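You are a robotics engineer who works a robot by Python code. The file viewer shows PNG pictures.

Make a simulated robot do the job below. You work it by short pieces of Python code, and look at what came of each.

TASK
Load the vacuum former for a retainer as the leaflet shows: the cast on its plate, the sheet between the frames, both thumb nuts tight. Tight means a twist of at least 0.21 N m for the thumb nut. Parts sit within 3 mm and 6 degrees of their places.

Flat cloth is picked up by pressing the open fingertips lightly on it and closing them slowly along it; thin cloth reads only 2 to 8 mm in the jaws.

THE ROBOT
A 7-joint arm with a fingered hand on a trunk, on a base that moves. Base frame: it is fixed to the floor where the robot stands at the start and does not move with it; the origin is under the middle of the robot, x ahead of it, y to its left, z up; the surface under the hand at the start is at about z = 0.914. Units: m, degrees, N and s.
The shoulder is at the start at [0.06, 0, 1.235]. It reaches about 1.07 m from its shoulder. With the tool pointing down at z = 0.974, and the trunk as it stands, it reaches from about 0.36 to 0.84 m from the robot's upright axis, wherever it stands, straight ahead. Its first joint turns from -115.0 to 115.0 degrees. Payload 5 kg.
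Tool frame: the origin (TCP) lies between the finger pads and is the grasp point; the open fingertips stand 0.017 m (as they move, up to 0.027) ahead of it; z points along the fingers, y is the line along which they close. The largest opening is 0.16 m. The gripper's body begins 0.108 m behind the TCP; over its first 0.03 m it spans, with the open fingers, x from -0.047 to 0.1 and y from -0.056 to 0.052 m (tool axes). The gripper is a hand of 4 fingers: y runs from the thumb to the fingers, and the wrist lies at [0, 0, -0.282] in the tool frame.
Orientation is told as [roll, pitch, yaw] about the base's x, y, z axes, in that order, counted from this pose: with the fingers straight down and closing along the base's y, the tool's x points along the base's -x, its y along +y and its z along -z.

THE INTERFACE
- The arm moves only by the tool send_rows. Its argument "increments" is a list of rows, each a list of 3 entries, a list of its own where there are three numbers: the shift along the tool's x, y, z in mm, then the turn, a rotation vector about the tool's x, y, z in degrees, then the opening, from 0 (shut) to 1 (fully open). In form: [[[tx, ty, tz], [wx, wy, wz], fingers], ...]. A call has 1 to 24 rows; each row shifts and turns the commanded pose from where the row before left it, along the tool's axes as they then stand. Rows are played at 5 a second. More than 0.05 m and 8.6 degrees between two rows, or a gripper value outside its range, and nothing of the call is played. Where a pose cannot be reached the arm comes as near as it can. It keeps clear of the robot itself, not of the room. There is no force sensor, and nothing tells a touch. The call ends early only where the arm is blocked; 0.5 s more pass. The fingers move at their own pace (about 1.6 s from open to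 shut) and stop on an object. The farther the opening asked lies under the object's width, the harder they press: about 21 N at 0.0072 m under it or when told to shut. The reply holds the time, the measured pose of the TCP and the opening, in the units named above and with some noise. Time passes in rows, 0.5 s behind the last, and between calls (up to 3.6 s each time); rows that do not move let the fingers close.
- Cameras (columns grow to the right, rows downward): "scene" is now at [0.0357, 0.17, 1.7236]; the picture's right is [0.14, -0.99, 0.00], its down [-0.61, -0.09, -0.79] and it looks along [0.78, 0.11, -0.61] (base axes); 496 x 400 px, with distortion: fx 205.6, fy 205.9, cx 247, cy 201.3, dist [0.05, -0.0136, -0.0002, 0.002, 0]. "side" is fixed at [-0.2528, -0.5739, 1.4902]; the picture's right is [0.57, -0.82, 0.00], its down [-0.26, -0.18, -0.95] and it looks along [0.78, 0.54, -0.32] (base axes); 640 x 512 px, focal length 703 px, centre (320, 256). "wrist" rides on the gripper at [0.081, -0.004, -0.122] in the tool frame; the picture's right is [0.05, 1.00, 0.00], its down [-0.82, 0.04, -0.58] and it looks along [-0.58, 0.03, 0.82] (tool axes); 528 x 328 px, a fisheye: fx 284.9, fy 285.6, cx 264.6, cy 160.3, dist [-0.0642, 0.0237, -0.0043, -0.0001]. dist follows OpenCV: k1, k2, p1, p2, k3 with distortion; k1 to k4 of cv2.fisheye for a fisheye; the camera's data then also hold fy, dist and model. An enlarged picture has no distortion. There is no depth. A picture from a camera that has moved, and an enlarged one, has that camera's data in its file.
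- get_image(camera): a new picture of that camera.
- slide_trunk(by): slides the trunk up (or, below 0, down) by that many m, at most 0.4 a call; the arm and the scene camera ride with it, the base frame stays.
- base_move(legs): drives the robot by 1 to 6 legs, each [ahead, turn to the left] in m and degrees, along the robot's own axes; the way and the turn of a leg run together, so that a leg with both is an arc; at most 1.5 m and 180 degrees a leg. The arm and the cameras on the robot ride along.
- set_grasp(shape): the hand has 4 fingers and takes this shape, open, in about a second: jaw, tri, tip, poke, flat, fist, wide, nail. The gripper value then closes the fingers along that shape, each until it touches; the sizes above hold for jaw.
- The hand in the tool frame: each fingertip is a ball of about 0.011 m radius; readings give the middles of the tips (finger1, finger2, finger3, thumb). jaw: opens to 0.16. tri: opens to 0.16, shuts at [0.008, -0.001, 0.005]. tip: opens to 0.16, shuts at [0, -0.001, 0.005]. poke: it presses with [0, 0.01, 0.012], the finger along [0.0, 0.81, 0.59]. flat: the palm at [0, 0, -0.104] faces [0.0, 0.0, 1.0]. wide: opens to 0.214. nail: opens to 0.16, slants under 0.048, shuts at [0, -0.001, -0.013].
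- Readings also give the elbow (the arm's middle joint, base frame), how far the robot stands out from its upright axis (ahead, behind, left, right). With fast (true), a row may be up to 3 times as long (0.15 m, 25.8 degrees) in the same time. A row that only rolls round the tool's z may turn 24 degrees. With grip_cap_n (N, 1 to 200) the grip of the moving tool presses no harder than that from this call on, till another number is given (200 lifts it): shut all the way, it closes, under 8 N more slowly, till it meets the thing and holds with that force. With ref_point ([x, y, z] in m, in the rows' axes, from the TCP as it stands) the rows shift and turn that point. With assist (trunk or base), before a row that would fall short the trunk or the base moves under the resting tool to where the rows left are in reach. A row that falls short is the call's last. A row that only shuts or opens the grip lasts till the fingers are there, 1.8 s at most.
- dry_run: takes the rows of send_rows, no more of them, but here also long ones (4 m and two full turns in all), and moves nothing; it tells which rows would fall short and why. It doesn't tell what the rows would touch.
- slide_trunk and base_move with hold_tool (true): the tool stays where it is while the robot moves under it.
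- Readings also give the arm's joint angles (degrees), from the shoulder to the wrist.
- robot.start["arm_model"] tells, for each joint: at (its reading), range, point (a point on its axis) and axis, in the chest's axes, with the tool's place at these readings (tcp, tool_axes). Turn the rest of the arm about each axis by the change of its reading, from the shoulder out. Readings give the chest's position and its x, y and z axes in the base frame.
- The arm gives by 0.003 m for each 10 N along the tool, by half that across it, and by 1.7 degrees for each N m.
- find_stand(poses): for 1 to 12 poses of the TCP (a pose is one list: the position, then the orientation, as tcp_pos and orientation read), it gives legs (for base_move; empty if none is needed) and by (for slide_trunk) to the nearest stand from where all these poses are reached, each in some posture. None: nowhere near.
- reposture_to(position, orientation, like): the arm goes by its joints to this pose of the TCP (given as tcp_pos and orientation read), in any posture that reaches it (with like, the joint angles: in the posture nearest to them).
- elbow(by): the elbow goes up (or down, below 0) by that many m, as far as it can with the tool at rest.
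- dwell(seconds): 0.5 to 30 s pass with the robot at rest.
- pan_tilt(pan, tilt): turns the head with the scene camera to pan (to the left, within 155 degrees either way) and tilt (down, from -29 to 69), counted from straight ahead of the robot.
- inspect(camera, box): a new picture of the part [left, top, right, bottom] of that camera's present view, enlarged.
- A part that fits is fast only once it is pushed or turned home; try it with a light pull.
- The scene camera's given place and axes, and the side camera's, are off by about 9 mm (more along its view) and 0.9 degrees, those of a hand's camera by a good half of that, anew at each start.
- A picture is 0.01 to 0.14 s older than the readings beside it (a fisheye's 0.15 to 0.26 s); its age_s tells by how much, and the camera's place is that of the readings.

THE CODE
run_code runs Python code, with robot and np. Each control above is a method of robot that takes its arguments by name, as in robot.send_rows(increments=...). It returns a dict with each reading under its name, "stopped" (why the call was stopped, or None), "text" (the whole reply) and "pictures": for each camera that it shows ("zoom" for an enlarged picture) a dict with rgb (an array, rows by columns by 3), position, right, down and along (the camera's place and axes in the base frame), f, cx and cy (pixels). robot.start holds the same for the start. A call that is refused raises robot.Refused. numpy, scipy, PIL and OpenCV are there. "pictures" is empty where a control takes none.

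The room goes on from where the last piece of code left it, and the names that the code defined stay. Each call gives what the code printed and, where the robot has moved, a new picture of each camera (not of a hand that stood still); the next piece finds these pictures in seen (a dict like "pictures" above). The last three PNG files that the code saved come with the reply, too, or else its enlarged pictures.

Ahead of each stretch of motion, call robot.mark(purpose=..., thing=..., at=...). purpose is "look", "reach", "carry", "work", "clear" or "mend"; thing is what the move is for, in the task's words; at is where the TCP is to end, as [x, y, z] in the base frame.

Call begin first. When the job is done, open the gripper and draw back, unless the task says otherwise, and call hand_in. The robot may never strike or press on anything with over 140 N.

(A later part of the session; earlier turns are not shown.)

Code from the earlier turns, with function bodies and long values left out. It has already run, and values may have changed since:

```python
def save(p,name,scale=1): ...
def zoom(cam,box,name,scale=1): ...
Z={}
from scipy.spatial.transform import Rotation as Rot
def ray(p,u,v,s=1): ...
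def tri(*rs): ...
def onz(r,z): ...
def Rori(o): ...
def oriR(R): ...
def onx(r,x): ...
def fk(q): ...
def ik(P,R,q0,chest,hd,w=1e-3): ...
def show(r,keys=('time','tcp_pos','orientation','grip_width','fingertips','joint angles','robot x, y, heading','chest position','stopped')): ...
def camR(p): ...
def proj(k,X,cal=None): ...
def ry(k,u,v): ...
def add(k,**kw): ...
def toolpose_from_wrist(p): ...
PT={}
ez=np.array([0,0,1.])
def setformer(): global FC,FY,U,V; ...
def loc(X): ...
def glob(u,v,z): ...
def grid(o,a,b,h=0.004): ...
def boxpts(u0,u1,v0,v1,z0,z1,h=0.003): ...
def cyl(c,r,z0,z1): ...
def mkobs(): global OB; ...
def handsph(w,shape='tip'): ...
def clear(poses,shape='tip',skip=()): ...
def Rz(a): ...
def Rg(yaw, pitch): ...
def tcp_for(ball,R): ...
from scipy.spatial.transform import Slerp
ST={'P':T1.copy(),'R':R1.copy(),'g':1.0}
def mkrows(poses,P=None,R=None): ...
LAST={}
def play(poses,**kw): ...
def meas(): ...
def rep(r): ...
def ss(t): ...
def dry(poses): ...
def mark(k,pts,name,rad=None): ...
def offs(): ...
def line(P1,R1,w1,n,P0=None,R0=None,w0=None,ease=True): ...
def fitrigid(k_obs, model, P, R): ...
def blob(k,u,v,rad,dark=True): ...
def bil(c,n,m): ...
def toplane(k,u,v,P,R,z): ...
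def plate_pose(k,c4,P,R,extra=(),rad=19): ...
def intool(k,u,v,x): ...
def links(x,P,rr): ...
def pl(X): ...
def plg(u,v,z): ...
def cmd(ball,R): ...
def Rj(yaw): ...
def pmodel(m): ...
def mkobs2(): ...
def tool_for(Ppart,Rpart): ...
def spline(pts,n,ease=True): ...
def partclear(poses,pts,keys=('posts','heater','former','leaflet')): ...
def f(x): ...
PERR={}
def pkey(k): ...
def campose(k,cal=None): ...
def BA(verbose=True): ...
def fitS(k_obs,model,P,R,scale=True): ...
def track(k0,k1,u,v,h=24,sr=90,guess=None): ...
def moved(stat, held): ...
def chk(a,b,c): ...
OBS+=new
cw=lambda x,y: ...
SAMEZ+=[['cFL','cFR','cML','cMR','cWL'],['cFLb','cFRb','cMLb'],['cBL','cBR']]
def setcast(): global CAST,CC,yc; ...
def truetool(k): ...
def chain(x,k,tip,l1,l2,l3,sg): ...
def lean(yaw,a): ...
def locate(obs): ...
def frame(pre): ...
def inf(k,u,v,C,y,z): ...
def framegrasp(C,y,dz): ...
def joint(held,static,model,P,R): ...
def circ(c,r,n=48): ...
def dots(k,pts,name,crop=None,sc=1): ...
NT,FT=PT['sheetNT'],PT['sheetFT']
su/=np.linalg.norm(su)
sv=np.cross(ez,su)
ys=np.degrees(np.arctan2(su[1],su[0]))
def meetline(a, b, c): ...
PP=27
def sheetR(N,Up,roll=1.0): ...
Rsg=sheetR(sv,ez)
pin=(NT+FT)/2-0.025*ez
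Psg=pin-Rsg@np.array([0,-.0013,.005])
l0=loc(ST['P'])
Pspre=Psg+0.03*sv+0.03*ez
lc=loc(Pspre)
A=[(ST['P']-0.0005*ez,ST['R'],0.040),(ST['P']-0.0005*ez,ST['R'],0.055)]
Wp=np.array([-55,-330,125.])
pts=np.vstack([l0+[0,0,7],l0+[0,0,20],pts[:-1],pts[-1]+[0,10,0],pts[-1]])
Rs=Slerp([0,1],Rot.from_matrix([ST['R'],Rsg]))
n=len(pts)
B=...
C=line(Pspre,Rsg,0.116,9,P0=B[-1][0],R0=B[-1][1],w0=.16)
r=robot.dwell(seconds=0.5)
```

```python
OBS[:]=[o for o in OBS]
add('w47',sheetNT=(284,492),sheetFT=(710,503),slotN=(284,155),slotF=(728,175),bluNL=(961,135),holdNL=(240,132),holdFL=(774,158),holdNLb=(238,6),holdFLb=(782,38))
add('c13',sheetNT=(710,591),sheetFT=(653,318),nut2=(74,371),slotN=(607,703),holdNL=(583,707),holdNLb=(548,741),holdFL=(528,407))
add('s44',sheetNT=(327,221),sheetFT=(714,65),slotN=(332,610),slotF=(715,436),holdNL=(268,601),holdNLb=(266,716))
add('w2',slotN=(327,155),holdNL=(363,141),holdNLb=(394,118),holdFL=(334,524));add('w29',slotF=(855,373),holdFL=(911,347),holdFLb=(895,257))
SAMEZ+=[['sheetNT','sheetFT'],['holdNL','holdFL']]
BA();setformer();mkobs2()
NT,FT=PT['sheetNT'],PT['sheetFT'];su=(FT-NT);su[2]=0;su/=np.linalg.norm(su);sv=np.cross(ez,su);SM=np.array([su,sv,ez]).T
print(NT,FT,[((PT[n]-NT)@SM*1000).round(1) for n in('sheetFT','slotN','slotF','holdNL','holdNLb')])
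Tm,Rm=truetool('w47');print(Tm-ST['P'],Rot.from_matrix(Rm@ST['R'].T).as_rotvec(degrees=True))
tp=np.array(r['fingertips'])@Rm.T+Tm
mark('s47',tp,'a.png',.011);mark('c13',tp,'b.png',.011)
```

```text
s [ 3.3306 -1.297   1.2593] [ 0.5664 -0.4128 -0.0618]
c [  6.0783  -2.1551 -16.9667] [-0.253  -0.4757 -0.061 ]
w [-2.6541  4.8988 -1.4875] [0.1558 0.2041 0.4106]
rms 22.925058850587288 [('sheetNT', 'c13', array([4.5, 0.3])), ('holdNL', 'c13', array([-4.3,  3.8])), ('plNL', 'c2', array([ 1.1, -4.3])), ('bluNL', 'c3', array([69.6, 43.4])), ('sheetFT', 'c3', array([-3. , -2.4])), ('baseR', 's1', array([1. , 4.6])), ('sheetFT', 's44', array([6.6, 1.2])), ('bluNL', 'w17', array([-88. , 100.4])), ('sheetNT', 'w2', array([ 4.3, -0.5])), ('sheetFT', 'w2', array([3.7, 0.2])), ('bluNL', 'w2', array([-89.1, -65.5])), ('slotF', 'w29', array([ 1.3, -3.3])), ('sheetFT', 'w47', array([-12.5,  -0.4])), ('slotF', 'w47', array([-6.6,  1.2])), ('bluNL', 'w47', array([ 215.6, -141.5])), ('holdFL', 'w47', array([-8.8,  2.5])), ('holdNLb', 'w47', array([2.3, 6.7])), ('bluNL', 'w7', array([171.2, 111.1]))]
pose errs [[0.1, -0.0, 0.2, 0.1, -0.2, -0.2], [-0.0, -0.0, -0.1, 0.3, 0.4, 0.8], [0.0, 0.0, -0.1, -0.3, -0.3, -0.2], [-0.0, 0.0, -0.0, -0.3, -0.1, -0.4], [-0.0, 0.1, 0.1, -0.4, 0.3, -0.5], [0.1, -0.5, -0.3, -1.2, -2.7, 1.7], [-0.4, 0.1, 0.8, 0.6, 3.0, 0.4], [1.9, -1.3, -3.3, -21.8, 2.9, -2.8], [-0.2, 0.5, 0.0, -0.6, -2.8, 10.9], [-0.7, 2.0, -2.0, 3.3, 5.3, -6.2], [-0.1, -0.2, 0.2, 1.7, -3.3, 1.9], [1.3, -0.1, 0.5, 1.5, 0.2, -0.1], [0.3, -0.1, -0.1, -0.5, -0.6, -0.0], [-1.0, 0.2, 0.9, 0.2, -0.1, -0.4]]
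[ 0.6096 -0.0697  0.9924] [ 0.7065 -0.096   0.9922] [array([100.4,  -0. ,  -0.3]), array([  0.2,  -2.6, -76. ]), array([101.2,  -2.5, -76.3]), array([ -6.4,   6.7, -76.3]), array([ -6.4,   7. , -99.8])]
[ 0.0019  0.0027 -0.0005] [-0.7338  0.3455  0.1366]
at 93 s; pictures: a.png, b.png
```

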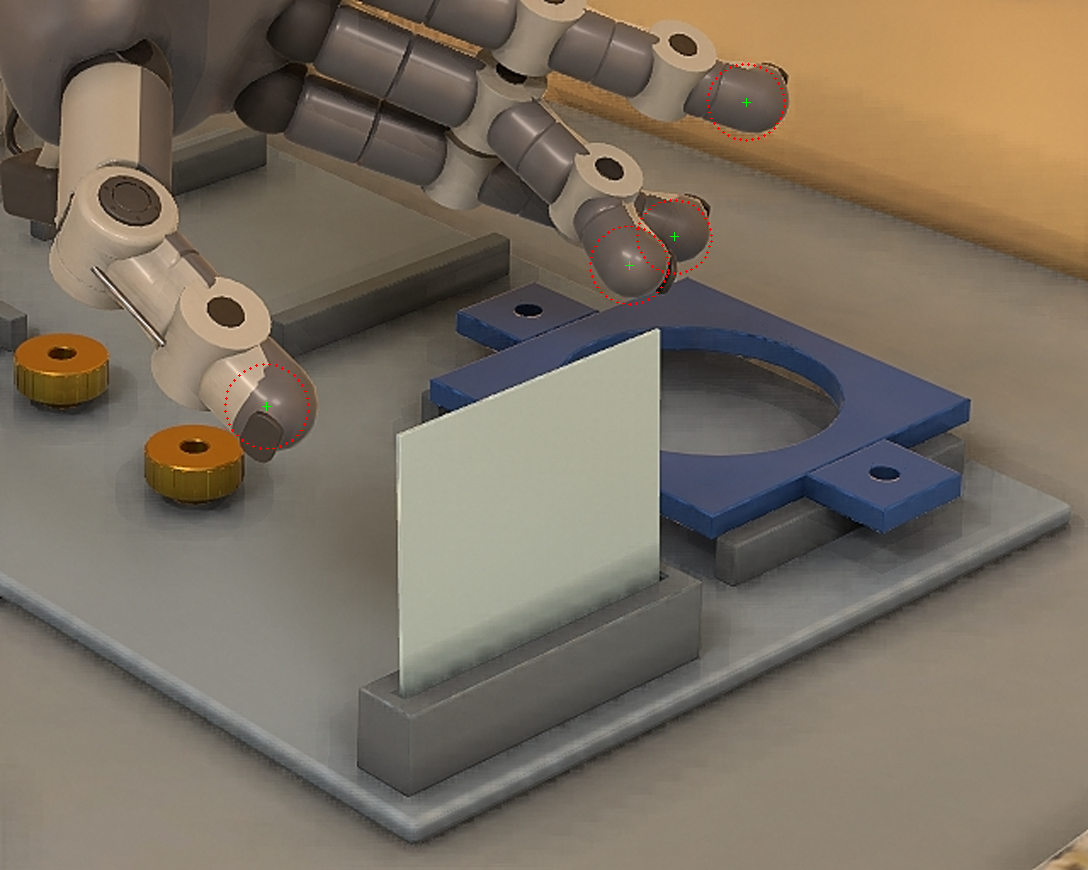

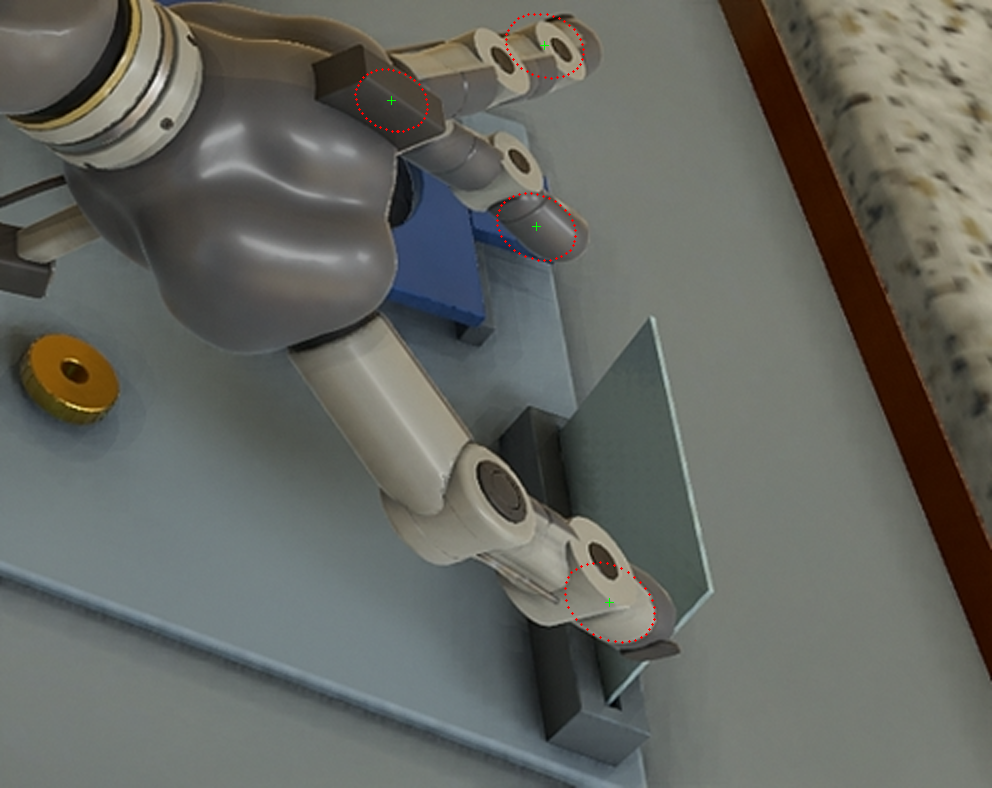

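```python
OBS[:]=[o for o in OBS if not(o[0]=='bluNL' and o[1]=='w47')]
del PT['bluNL'];PERR[pkey('w47')]=np.zeros(6)
BA();setformer();mkobs2()
NT,FT=PT['sheetNT'],PT['sheetFT'];su=(FT-NT);su[2]=0;su/=np.linalg.norm(su);sv=np.cross(ez,su);SM=np.array([su,sv,ez]).T
print(NT,FT,[((PT[n]-NT)@SM*1000).round(1) for n in('sheetFT','slotN','slotF','holdNL','holdNLb')],FC,FY)
Tm,Rm=truetool('w47');print(Tm-ST['P'],Rot.from_matrix(Rm@ST['R'].T).as_rotvec(degrees=True))
tp=np.array(r['fingertips'])@Rm.T+Tm
mark('s47',tp,'a.png',.011);mark('c13',tp,'b.png',.011);mark('w47',tp[[1,3]],'c.png',.011)
```

```text
s [ 2.3748 -4.0498  0.906 ] [ 0.3289 -0.3429  0.0744]
c [  5.5912  -3.0997 -13.7653] [-0.4227 -0.4158 -0.0116]
w [-2.2737  3.8454  1.4939] [0.238  0.0927 0.427 ]
rms 2.039537711622321 [('holdNL', 'c13', array([-2.5,  3.7])), ('plNL', 'c2', array([ 1.1, -3.8])), ('baseR', 's1', array([1.2, 4.5])), ('sheetFT', 's44', array([5.1, 1.6])), ('bluNL', 'w17', array([3.6, 1.3])), ('sheetNT', 'w2', array([4.4, 0.4])), ('slotN', 'w47', array([-0.1, -4.1]))]
pose errs [[0.0, -0.0, 0.2, -0.0, -0.3, -0.1], [-0.0, -0.0, -0.1, 0.3, 0.4, 0.6], [-0.0, -0.0, -0.1, -0.3, -0.2, -0.2], [0.0, 0.1, 0.0, -0.2, -0.1, -0.3], [0.2, 0.1, -0.1, -0.1, 0.9, 0.2], [-0.0, -0.2, -0.6, -0.7, -2.0, 1.8], [-0.5, 0.0, -0.0, -0.3, 0.4, 1.0], [0.5, 0.1, 0.1, -0.3, 1.4, 0.7], [-0.1, 0.5, 0.0, -0.5, -1.8, 7.7], [-0.8, 1.8, -1.7, 0.8, 7.0, -5.9], [-0.2, -0.4, 0.4, 2.1, -2.7, 0.8], [1.5, -0.3, 0.4, 1.0, 0.4, -1.2], [0.5, -0.4, -0.2, -1.0, -0.4, -1.2], [-0.8, -0.0, 0.9, -0.3, 0.1, -1.7]]
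[ 0.6097 -0.0698  0.9899] [ 0.706  -0.0963  0.9895] [array([99.9,  0. , -0.4]), array([ -0.2,  -2.9, -75.7]), array([100.1,  -3. , -75.8]), array([ -7. ,   6.2, -75.5]), array([ -6.9,   6.5, -99.4])] [0.8454 0.3991 0.9443] -15.11792468712114
[-0.0005 -0.0003 -0.0017] [ 0.4208 -0.1323  0.0351]
at 93 s; pictures: a.png, b.png, c.png
```

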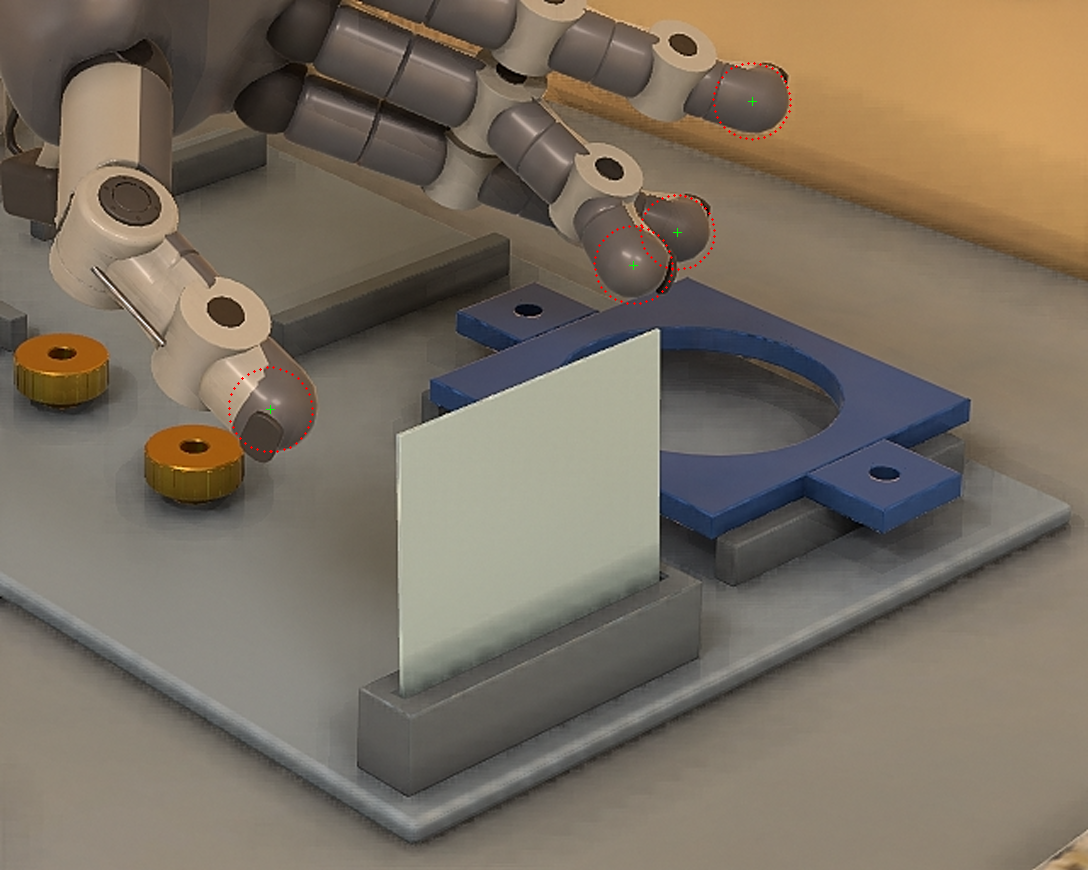

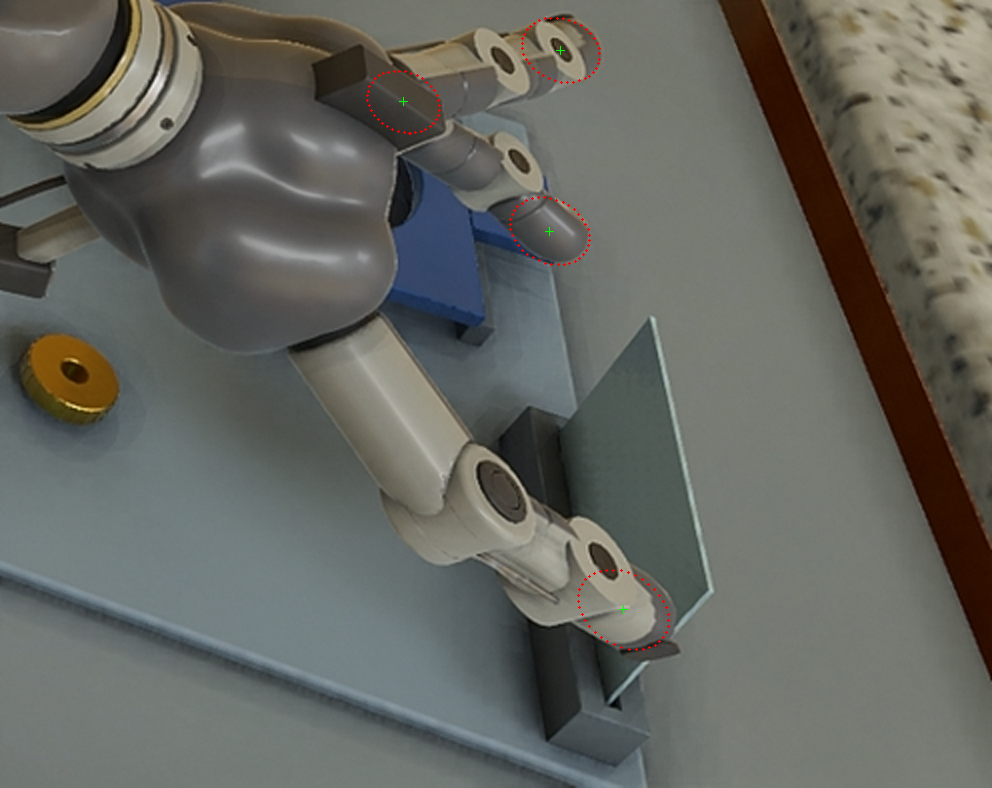

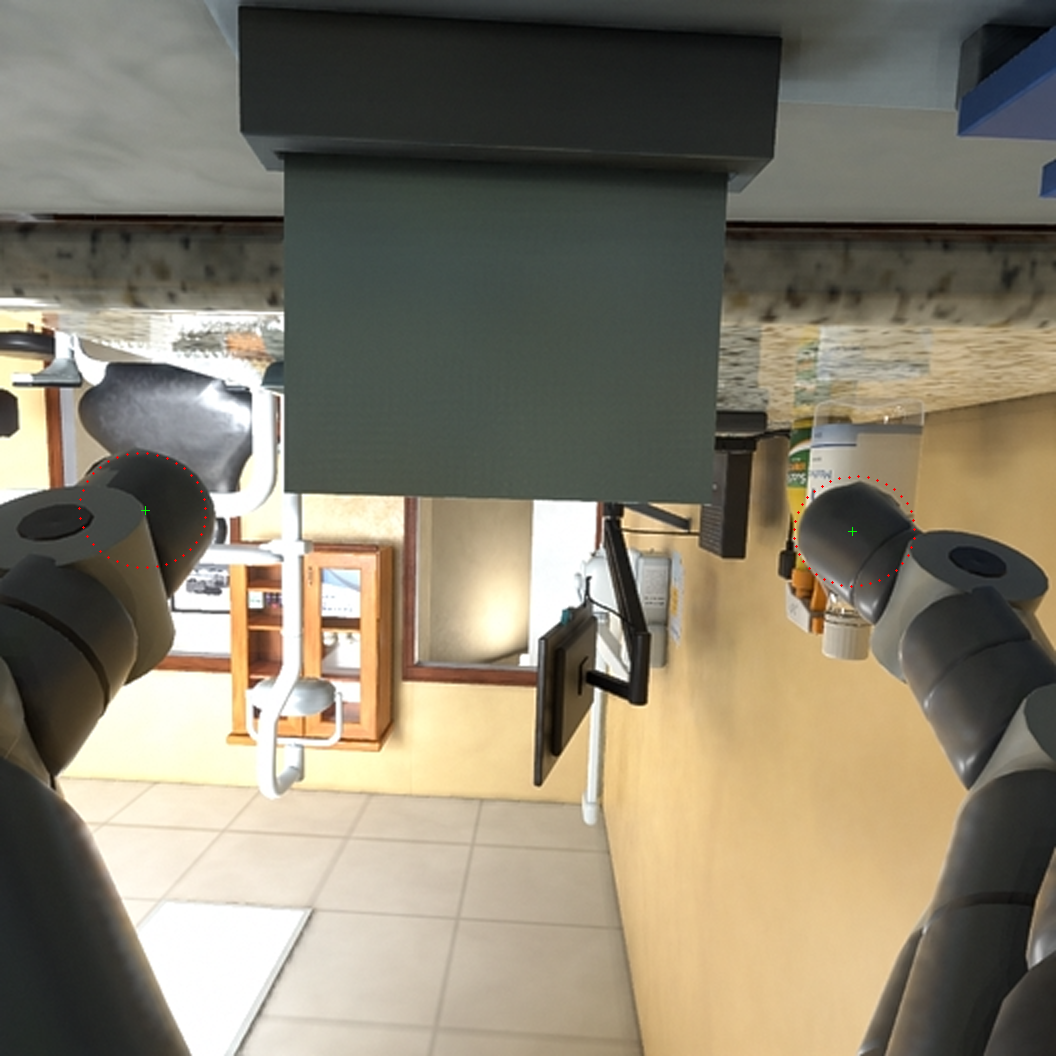

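```python
print('su',su,'sv',sv,'SM',SM,'U',U,'V',V,'NT',NT,'FT',FT, list(OB.keys()), list(PT.keys()))
for c in ['scene','side','wrist']:
    p=robot.get_image(camera=c)['pictures'][c]; save(p,c+'.png',2)
```

```text
su [ 0.9642 -0.2653  0.    ] sv [ 0.2653  0.9642 -0.    ] SM [[ 0.9642  0.2653  0.    ]
 [-0.2653  0.9642  0.    ]
 [ 0.     -0.      1.    ]] U [ 0.9654 -0.2608  0.    ] V [0.2608 0.9654 0.    ] NT [ 0.6097 -0.0698  0.9899] FT [ 0.706  -0.0963  0.9895] ['leaflet', 'heater', 'posts', 'former', 'sheet'] ['baseR', 'bluFL', 'bluFR', 'bluHL', 'bluHR', 'bluNR', 'coil', 'hFL', 'hFM', 'hFR', 'hMM', 'nut1', 'nut2', 'pinL', 'pinR', 'plFL', 'plFR', 'plNL', 'plNR', 'postL', 'postR', 'redFL', 'redFR', 'redHL', 'redHR', 'redNL', 'redNR', 'shL', 'shR', 'sheetFT', 'sheetNT', 'heatBR', 'heatTL', 'heatTR', 'leafBR', 'leafTL', 'leafTR', 'leafbackR', 'cBL', 'cBR', 'cFL', 'cFLb', 'cFR', 'cFRb', 'cML', 'cMLb', 'cMR', 'cWL', 'baseL', 'holdFL', 'holdFLb', 'holdNL', 'holdNLb', 'slotF', 'slotN', 'bluNL']
at 93 s; pictures: scene.png, side.png, wrist.png
```

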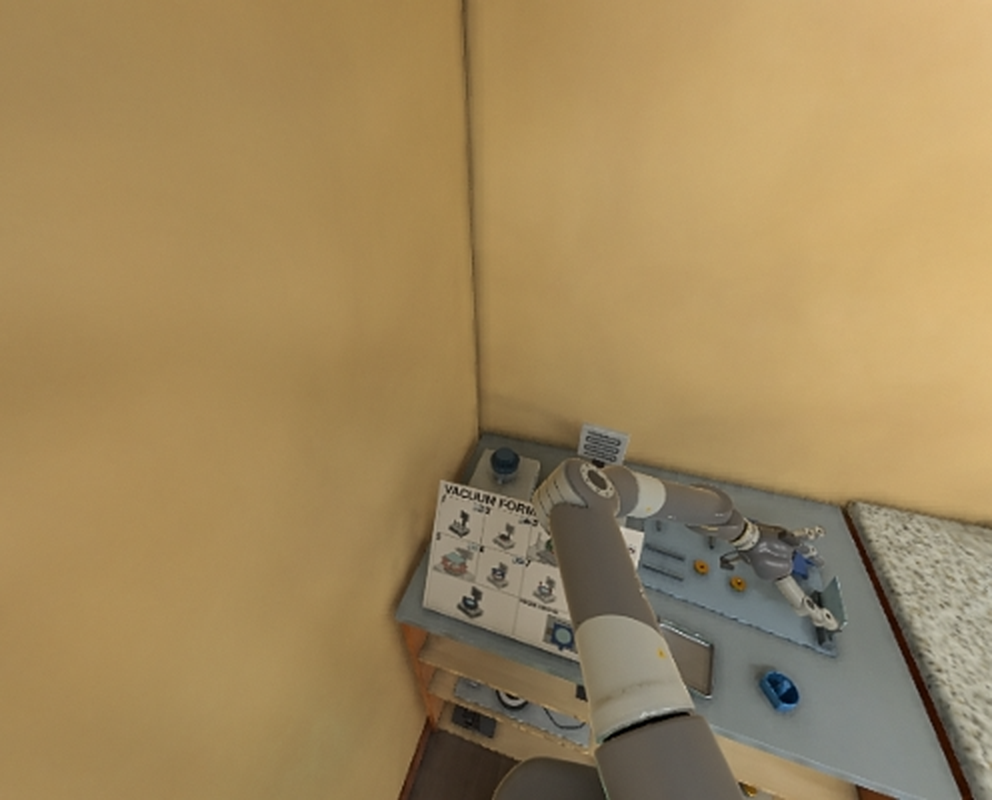

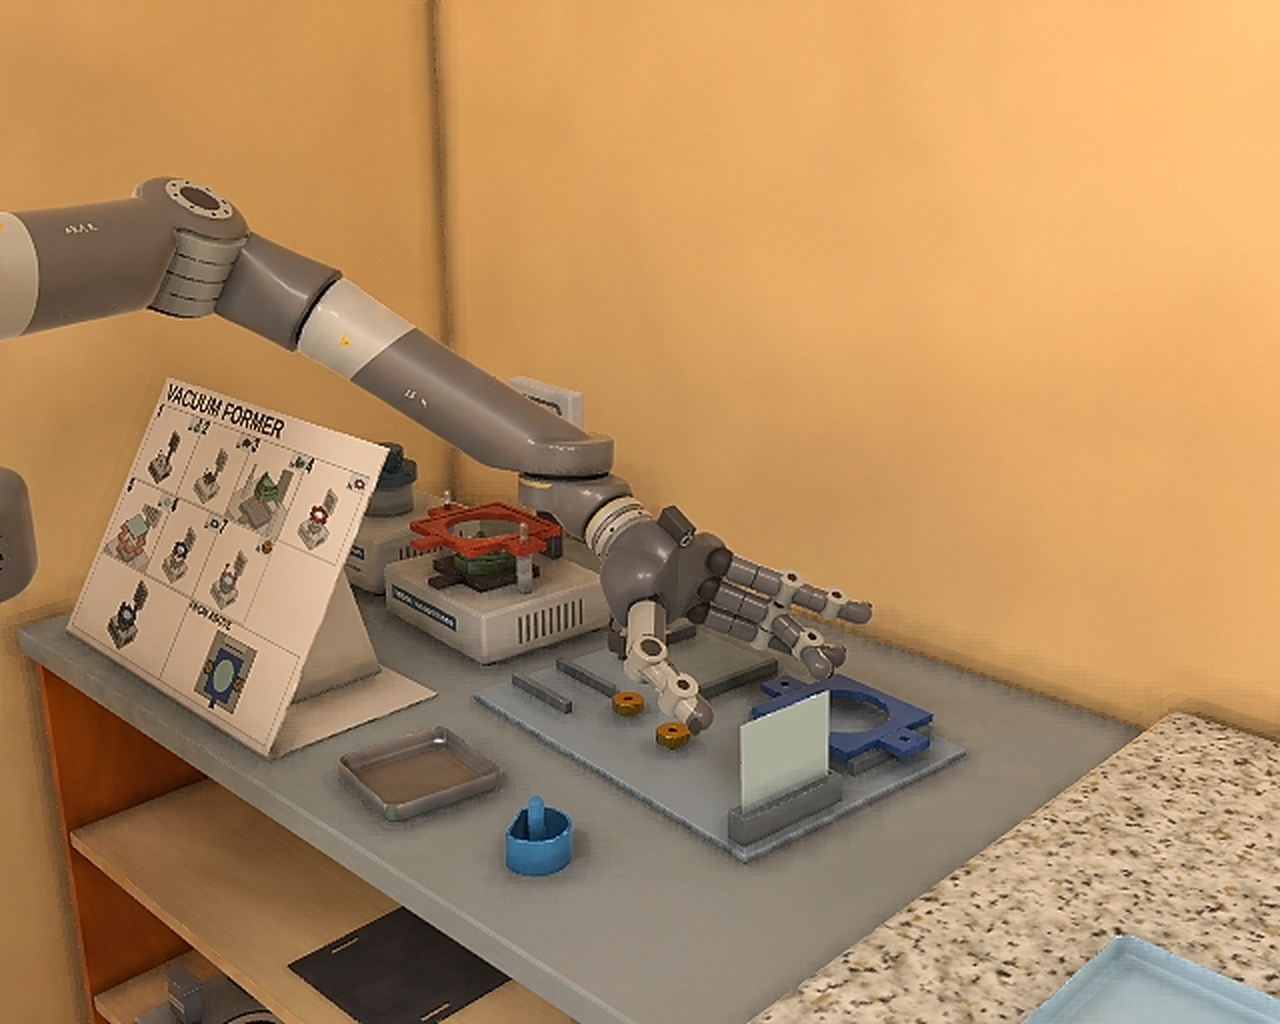

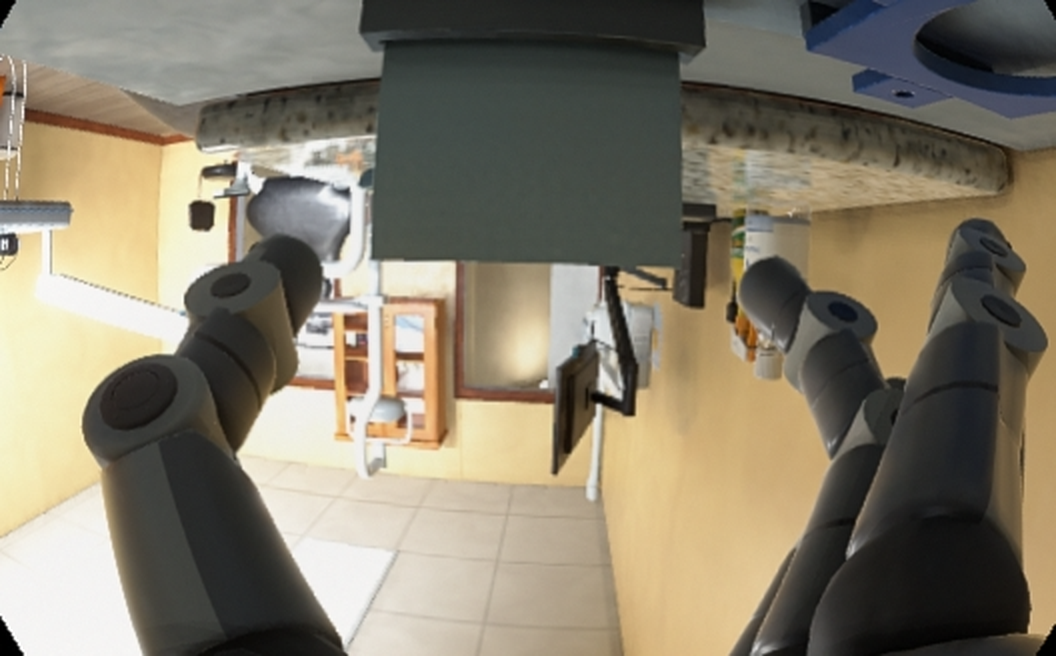

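```python
PP=34
Rsg=sheetR(sv,ez);pin=(NT+FT)/2-0.025*ez-0.0009*sv
Psg=pin-Rsg@np.array([0,-.0013,.005])
dP=np.array([-.0005,-.0003,-.0017]);dR=Rot.from_rotvec(np.radians([.42,-.13,.04])).as_matrix()
Pc,Rc=Psg-dP,dR.T@Rsg
n=6;rv=Rot.from_matrix(Rc@ST['R'].T).as_rotvec()
poses=[(ST['P']+(Pc-ST['P'])*ss(i/n),Rot.from_rotvec(rv*ss(min(1,1.25*i/n))).as_matrix()@ST['R'],.116) for i in range(1,n+1)]
for P,R,w in poses: print(P.round(4),(P-.282*R[:,2]).round(3))
print(clear(poses));dry(poses)
print(LAST['r']['text'])
```

```text
[ 0.6674 -0.0527  0.995 ] [0.728 0.189 1.126]
[ 0.666  -0.0581  0.9899] [0.726 0.18  1.129]
[ 0.6642 -0.0652  0.9832] [0.723 0.168 1.13 ]
[ 0.6624 -0.0723  0.9765] [0.72  0.157 1.13 ]
[ 0.661  -0.0778  0.9713] [0.719 0.15  1.127]
[ 0.6604 -0.0799  0.9692] [0.718 0.148 1.125]
{'leaflet': (np.float64(103.1), 0, (0, 0, -282)), 'heater': (np.float64(162.1), 0, (0, 0, -282)), 'posts': (np.float64(136.0), 0, (0, 0, -282)), 'former': (np.float64(164.1), 0, (0, 0, -282)), 'sheet': (np.float64(6.9), 5, (0, -70, 4))}
max step 9.925492481484232 2.0183133577321435 6
every row is in reach
fingertips at the last pose, as now bent (base frame): [[0.787, -0.084, 0.952], [0.725, -0.103, 0.966], [0.775, -0.117, 1.001], [0.59, -0.065, 0.965]]
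time: 89.7
tcp_pos: [0.6674, -0.0499, 0.994]
orientation: [1.2, -62.6, -105.4]
grip_width: 0.1162
shape: tip
fingertips: [[0.0308, 0.1221, -0.0113], [-0.0001, 0.0691, 0.0061], [-0.0299, 0.1213, -0.0125], [-0.0001, -0.0707, 0.0042]]
joint angles: [-22.0, 86.6, -61.2, 87.9, -7.8, 40.6, 1.7]
elbow: [0.5425, 0.4873, 1.3099]
joints allow a turn about the tool's z of: [140.0, -200.0]
trunk travel left (down, up): [-0.914, 0.076]
robot x, y, heading: [0.1121, 0.3765, -0.5]
stands out: [0.702, 0.302, 0.345, 0.474]
chest position: [0.1079, 0.3791, 1.3059]
chest axes: [[1.0, -0.008, -0.0001], [0.008, 1.0, 0.0], [0.0001, 0.0, 1.0]]
head pan, tilt: [8.0, 37.7]
at 93 s; pictures: scene, wrist, side
```

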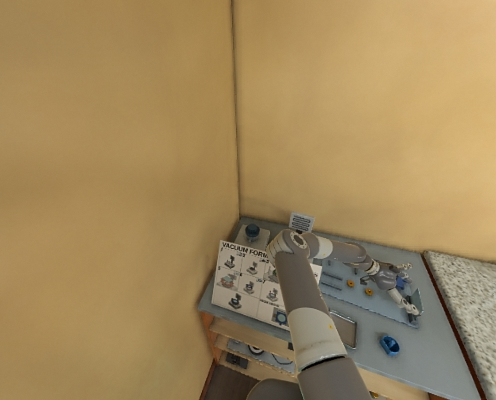

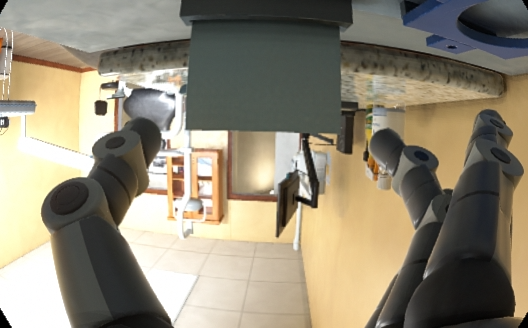

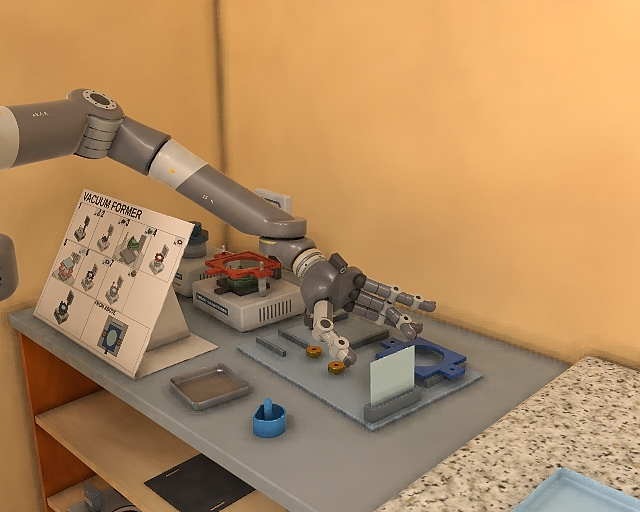

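```python
robot.mark(purpose='reach',thing='sheet',at=Psg.round(4).tolist())
r=play(poses);rep(r);print(r['elbow'])
robot.dwell(seconds=0.5)
Z['w50']=zoom('wrist',[110,0,430,200],'w50.png',2)
Z['s50']=zoom('side',[335,310,445,400],'s50.png',1.7)
Z['c50']=zoom('scene',[385,265,445,330],'c50.png',2)
```

```text
t 94.4 tcp [0.6608, -0.0802, 0.9676] [1.0, -56.5, -105.4] w 0.1162 q [-13.3, 84.3, -54.3, 84.7, -11.1, 35.8, 4.2] stop None
 tips [-0.0001, 0.0691, 0.0061] [-0.0001, -0.0707, 0.0042]  cam-derived minus commanded mm [ 1.19  1.03 -1.79] rot [-0.09  0.02 -0.04] read-cmd [ 0.4 -0.3 -1.6] chest [0.1065, 0.3793, 1.3267]
[0.5536, 0.4332, 1.3425]
at 95 s; pictures: scene, wrist, side, w50.png, s50.png, c50.png
```

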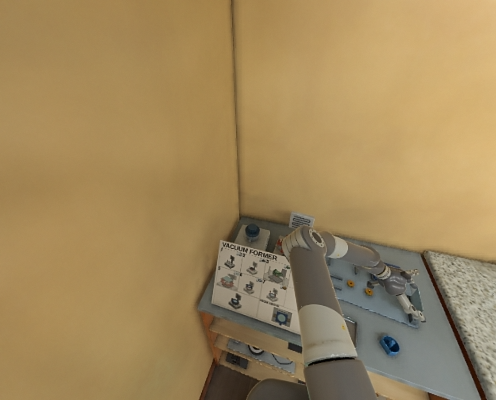

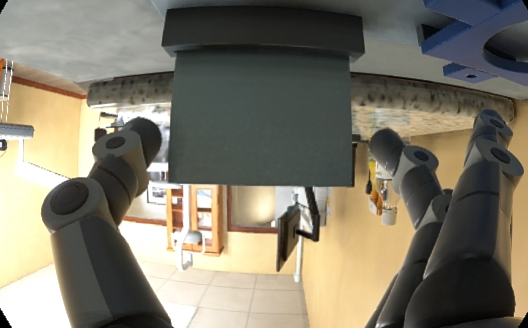

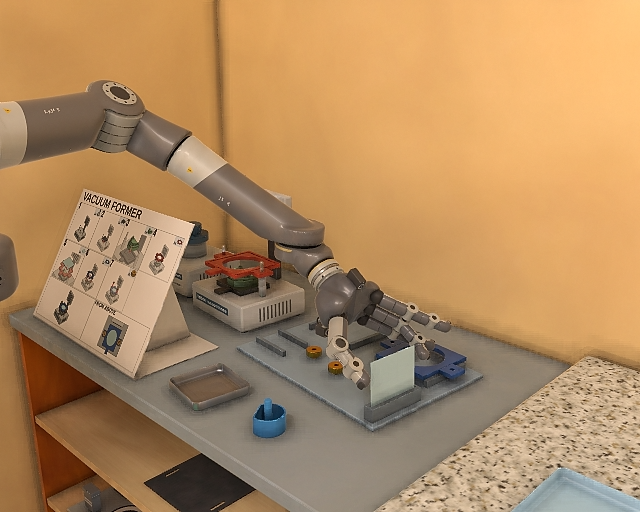

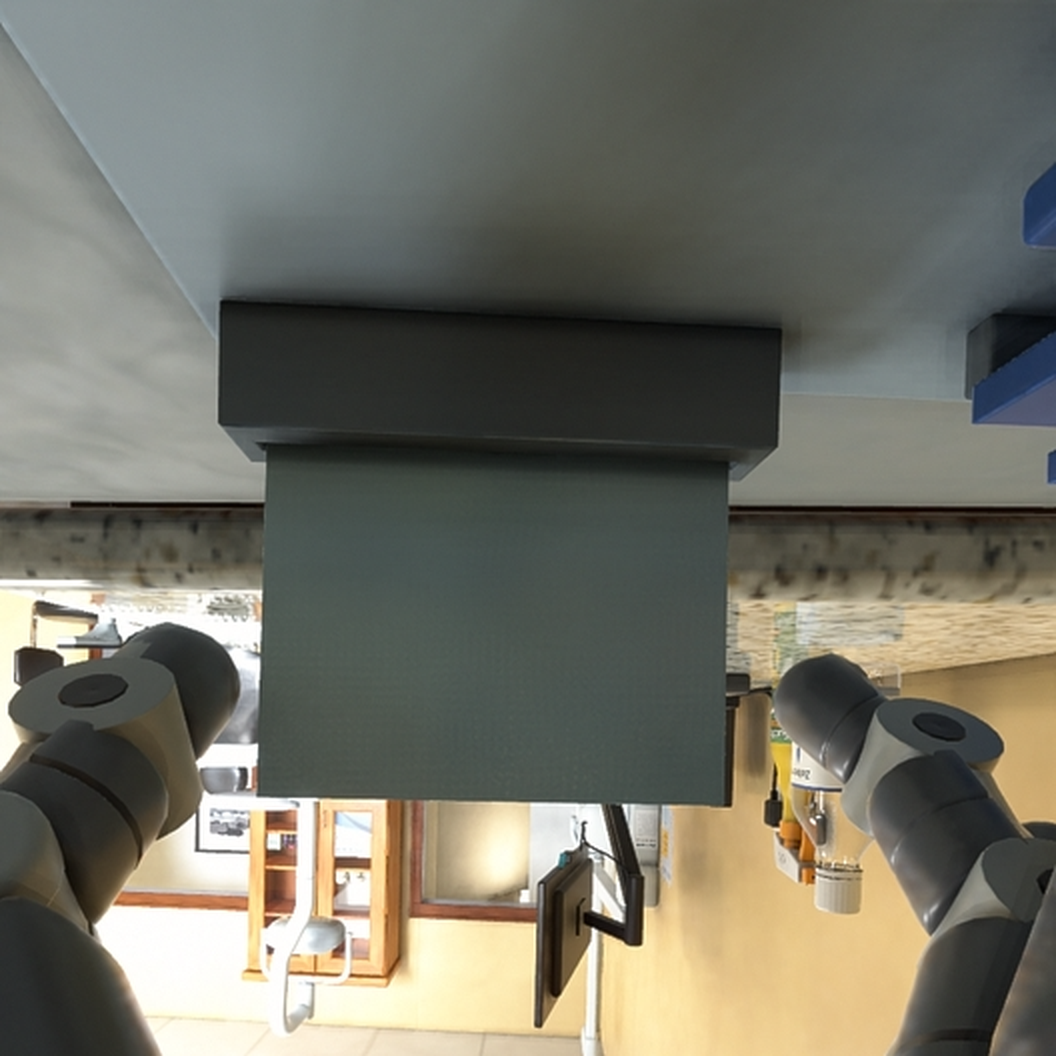

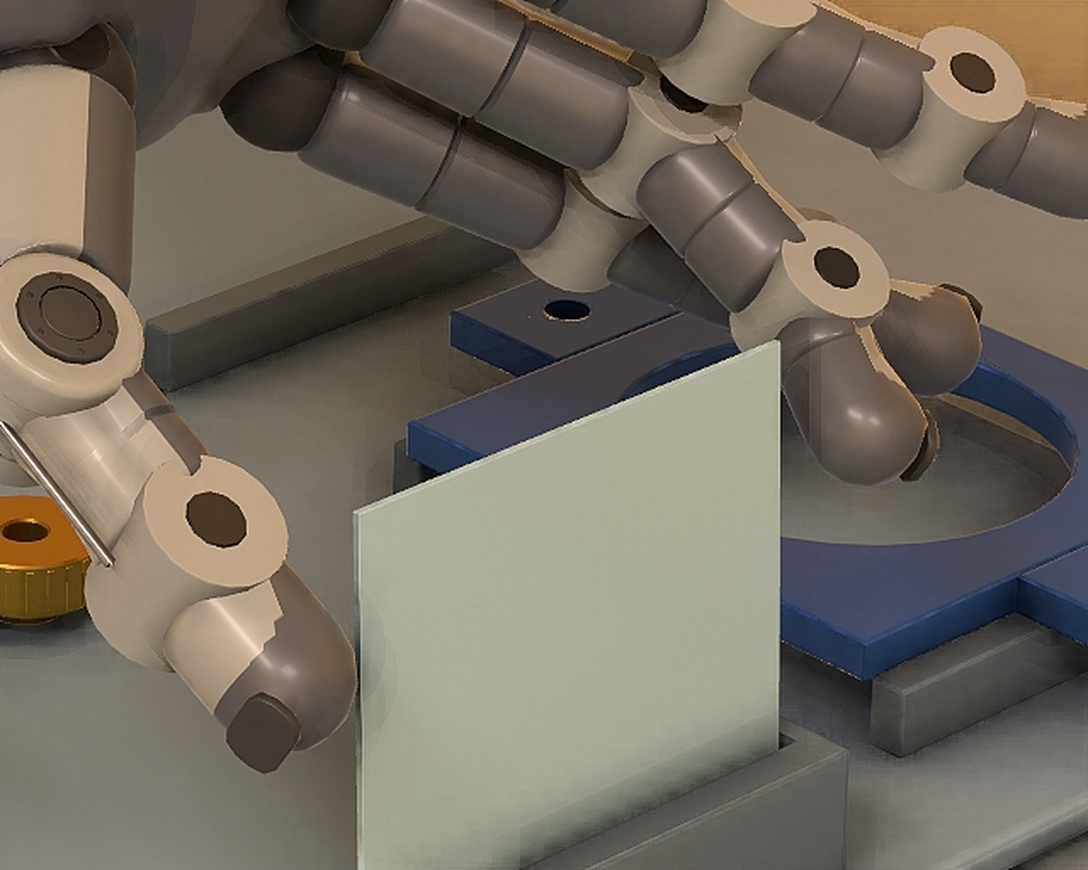

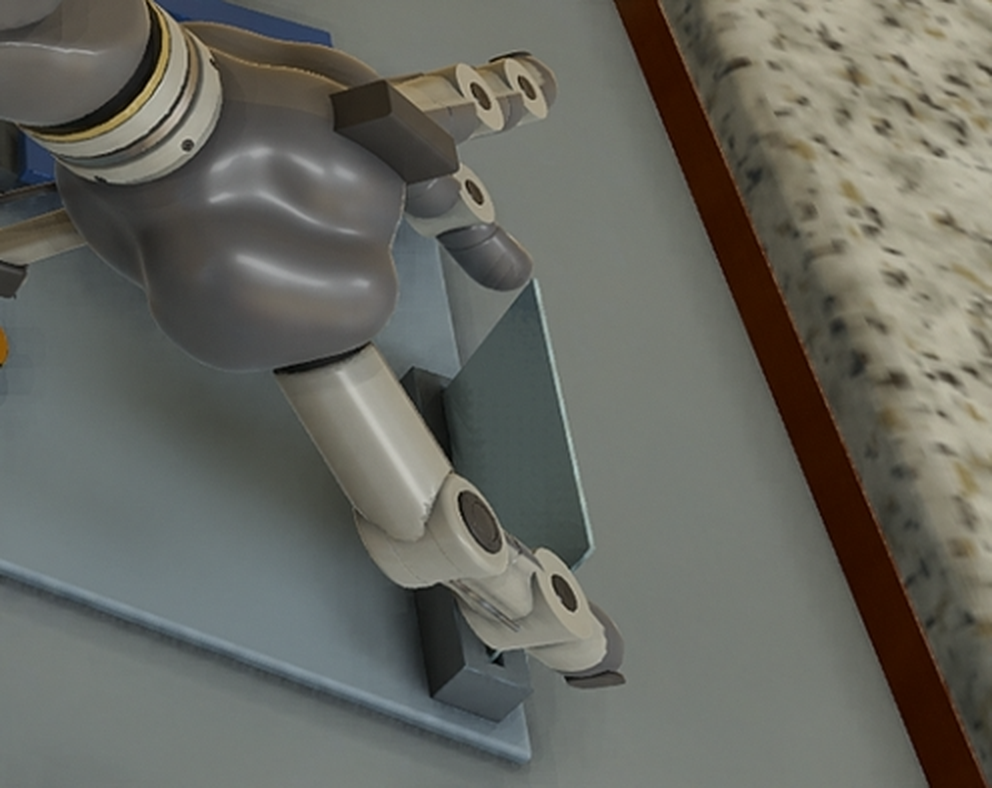

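```python
locate([('w50','sheetNT',258,796),('w50','sheetFT',724,806),('w50','slotN',265,446),('w50','slotF',729,461),('w50','holdNL',219,424),('w50','holdFL',778,447),('w50','holdNLb',220,301),('w50','holdFLb',781,329)])
locate([('c50','sheetNT',593,548),('c50','sheetFT',534,279)])
Tt,Rt=truetool('w50')
print('true-target',SM.T@(Tt-Psg)*1000,Rot.from_matrix(Rt@Rsg.T).as_rotvec(degrees=True))
th=Tt+Rt@np.array([0,-.0707,.0042]);fi=Tt+Rt@np.array([0,.0691,.0061])
print('thumb rel NT',SM.T@(th-NT)*1000,'finger rel FT',SM.T@(fi-FT)*1000)
print(proj('s50',[NT,FT]))
mark('s50',[th,fi,NT,FT],'a.png',rad=.011);mark('c50',[th,fi,NT,FT],'b.png',rad=.011);mark('w50',[th,fi,NT,FT],'c.png',rad=.011)
```

```text
locate [ 0.7  1.   1.1  2.9 -0.4  1.3] [-0.1  2.5 -1.5 -0.8  1.6 -3.   0.1  0.4 -0.4  0.6 -0.9 -0.8  0.   1.   1.2 -0.1]
locate [-0.2  0.1 -0.3  0.3  1.   0.2] [-0.1  0.4  0.1 -0.5]
true-target [1.7451 0.5222 0.787 ] [-0.3594 -0.0017 -0.1015]
thumb rel NT [-17.6886  -0.6123 -24.7168] finger rel FT [ 22.1785  -0.4097 -23.8177]
[[358.4646 513.535 ]
 [782.9884 343.2711]]
at 95 s; pictures: a.png, b.png, c.png
```

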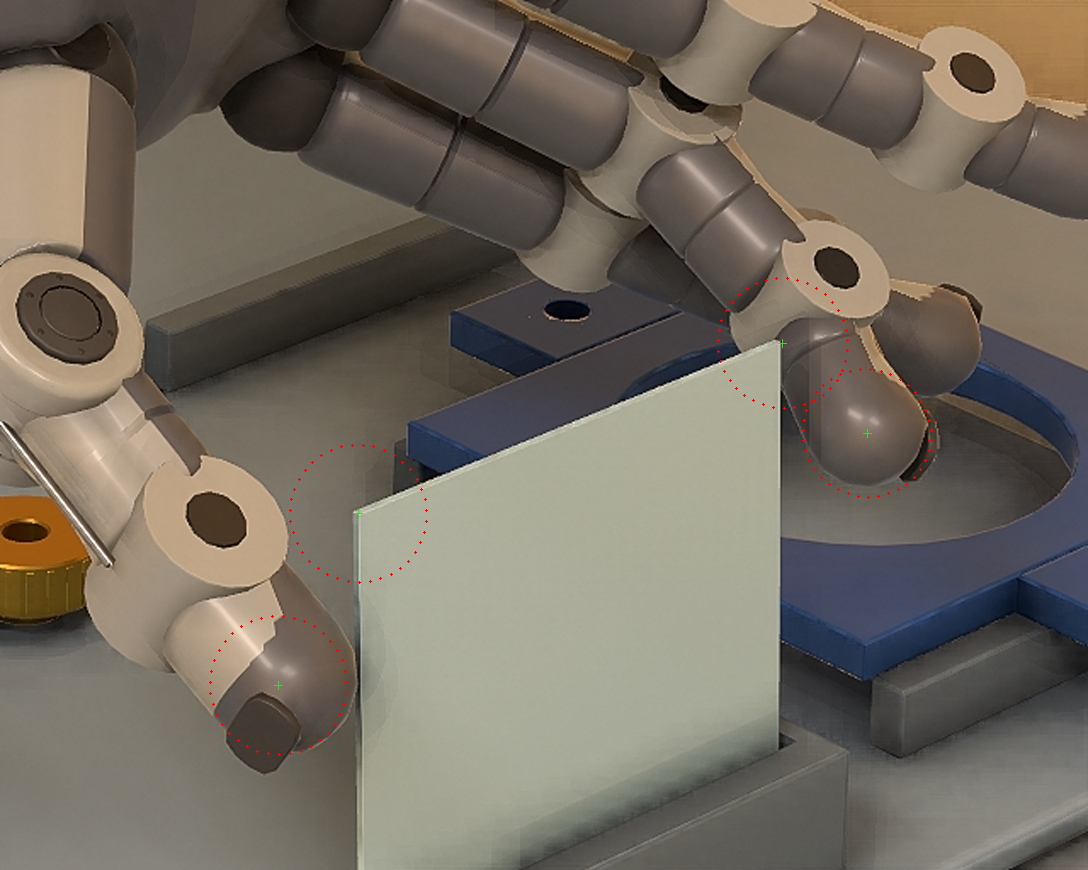

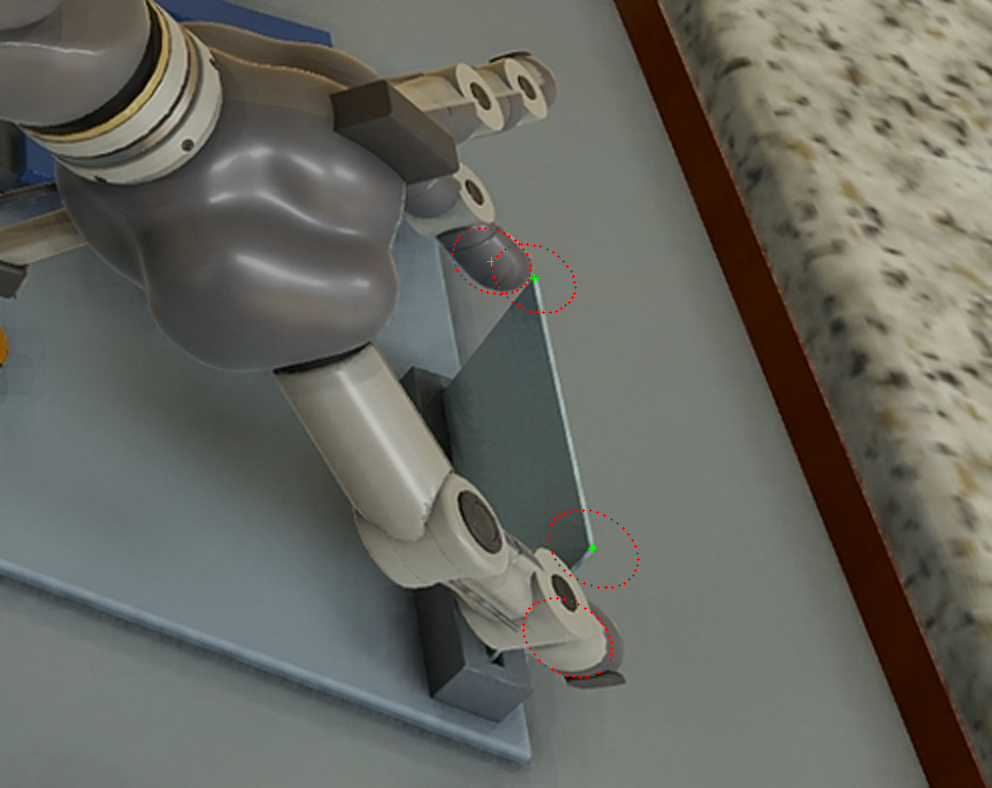

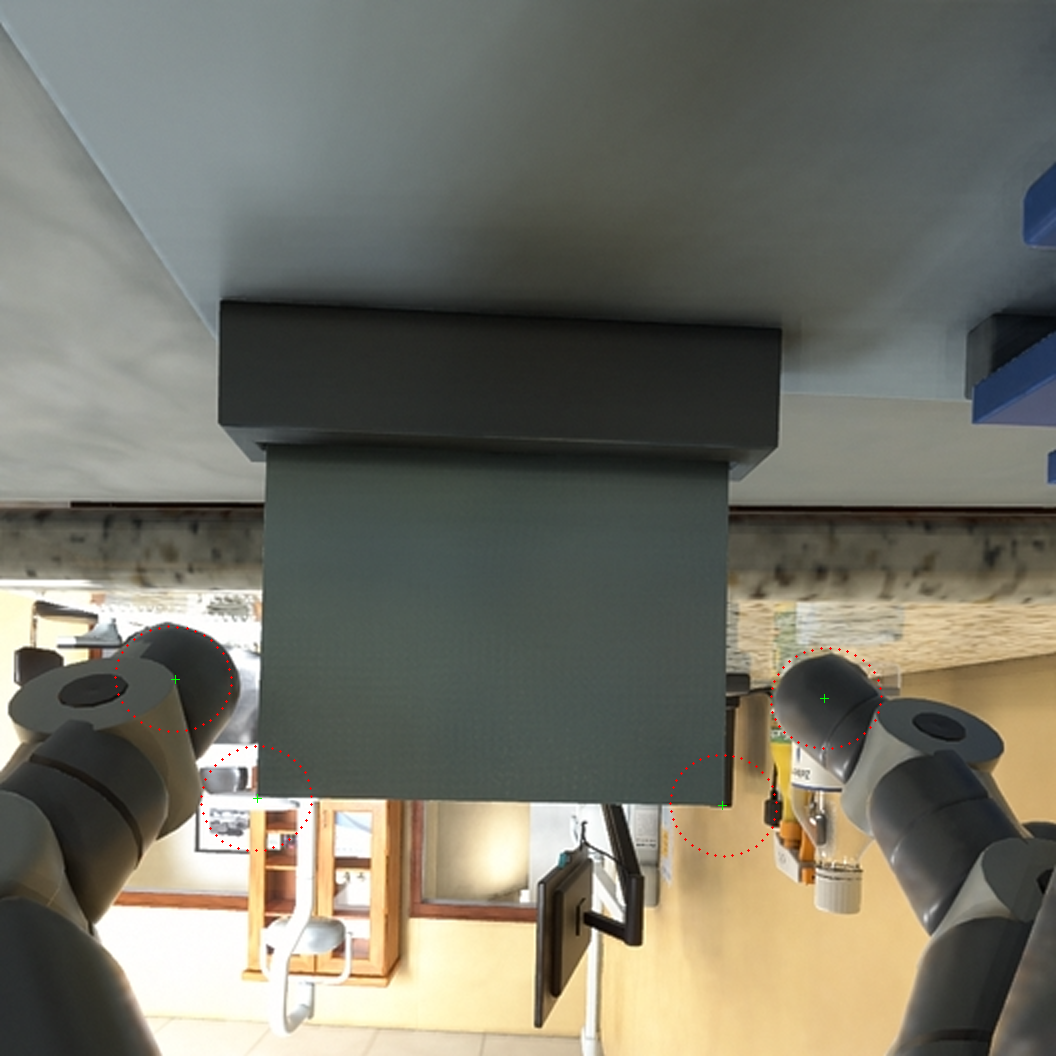

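```python
P1=ST['P']-0.0024*su-0.0003*sv
r=play([(P1,ST['R'],.108),(P1,ST['R'],.090),(P1,ST['R'],.090),(P1,ST['R'],.090)],grip_cap_n=12);rep(r);print(r['fingertips'])
Z['w51']=zoom('wrist',[110,0,430,200],'w51.png',2)
Z['s51']=zoom('side',[335,310,445,400],'s51.png',1.7)
Z['c51']=zoom('scene',[385,265,445,330],'c51.png',2)
```

```text
t 96.8 tcp [0.6572, -0.08, 0.9683] [1.1, -56.5, -105.4] w 0.0931 q [-13.6, 84.2, -54.3, 85.5, -10.9, 35.3, 4.5] stop None
 tips [0.0004, 0.0558, 0.0074] [0.0002, -0.0626, 0.0046]  cam-derived minus commanded mm [1.89 0.91 0.19] rot [-0.    0.01 -0.08] read-cmd [-0.8 -0.4 -0.9] chest [0.1065, 0.3793, 1.3267]
[[0.0301, 0.1081, -0.0026], [0.0004, 0.0558, 0.0074], [-0.0298, 0.1043, -0.0004], [0.0002, -0.0626, 0.0046]]
at 97 s; pictures: scene, wrist, side, w51.png, s51.png, c51.png
```

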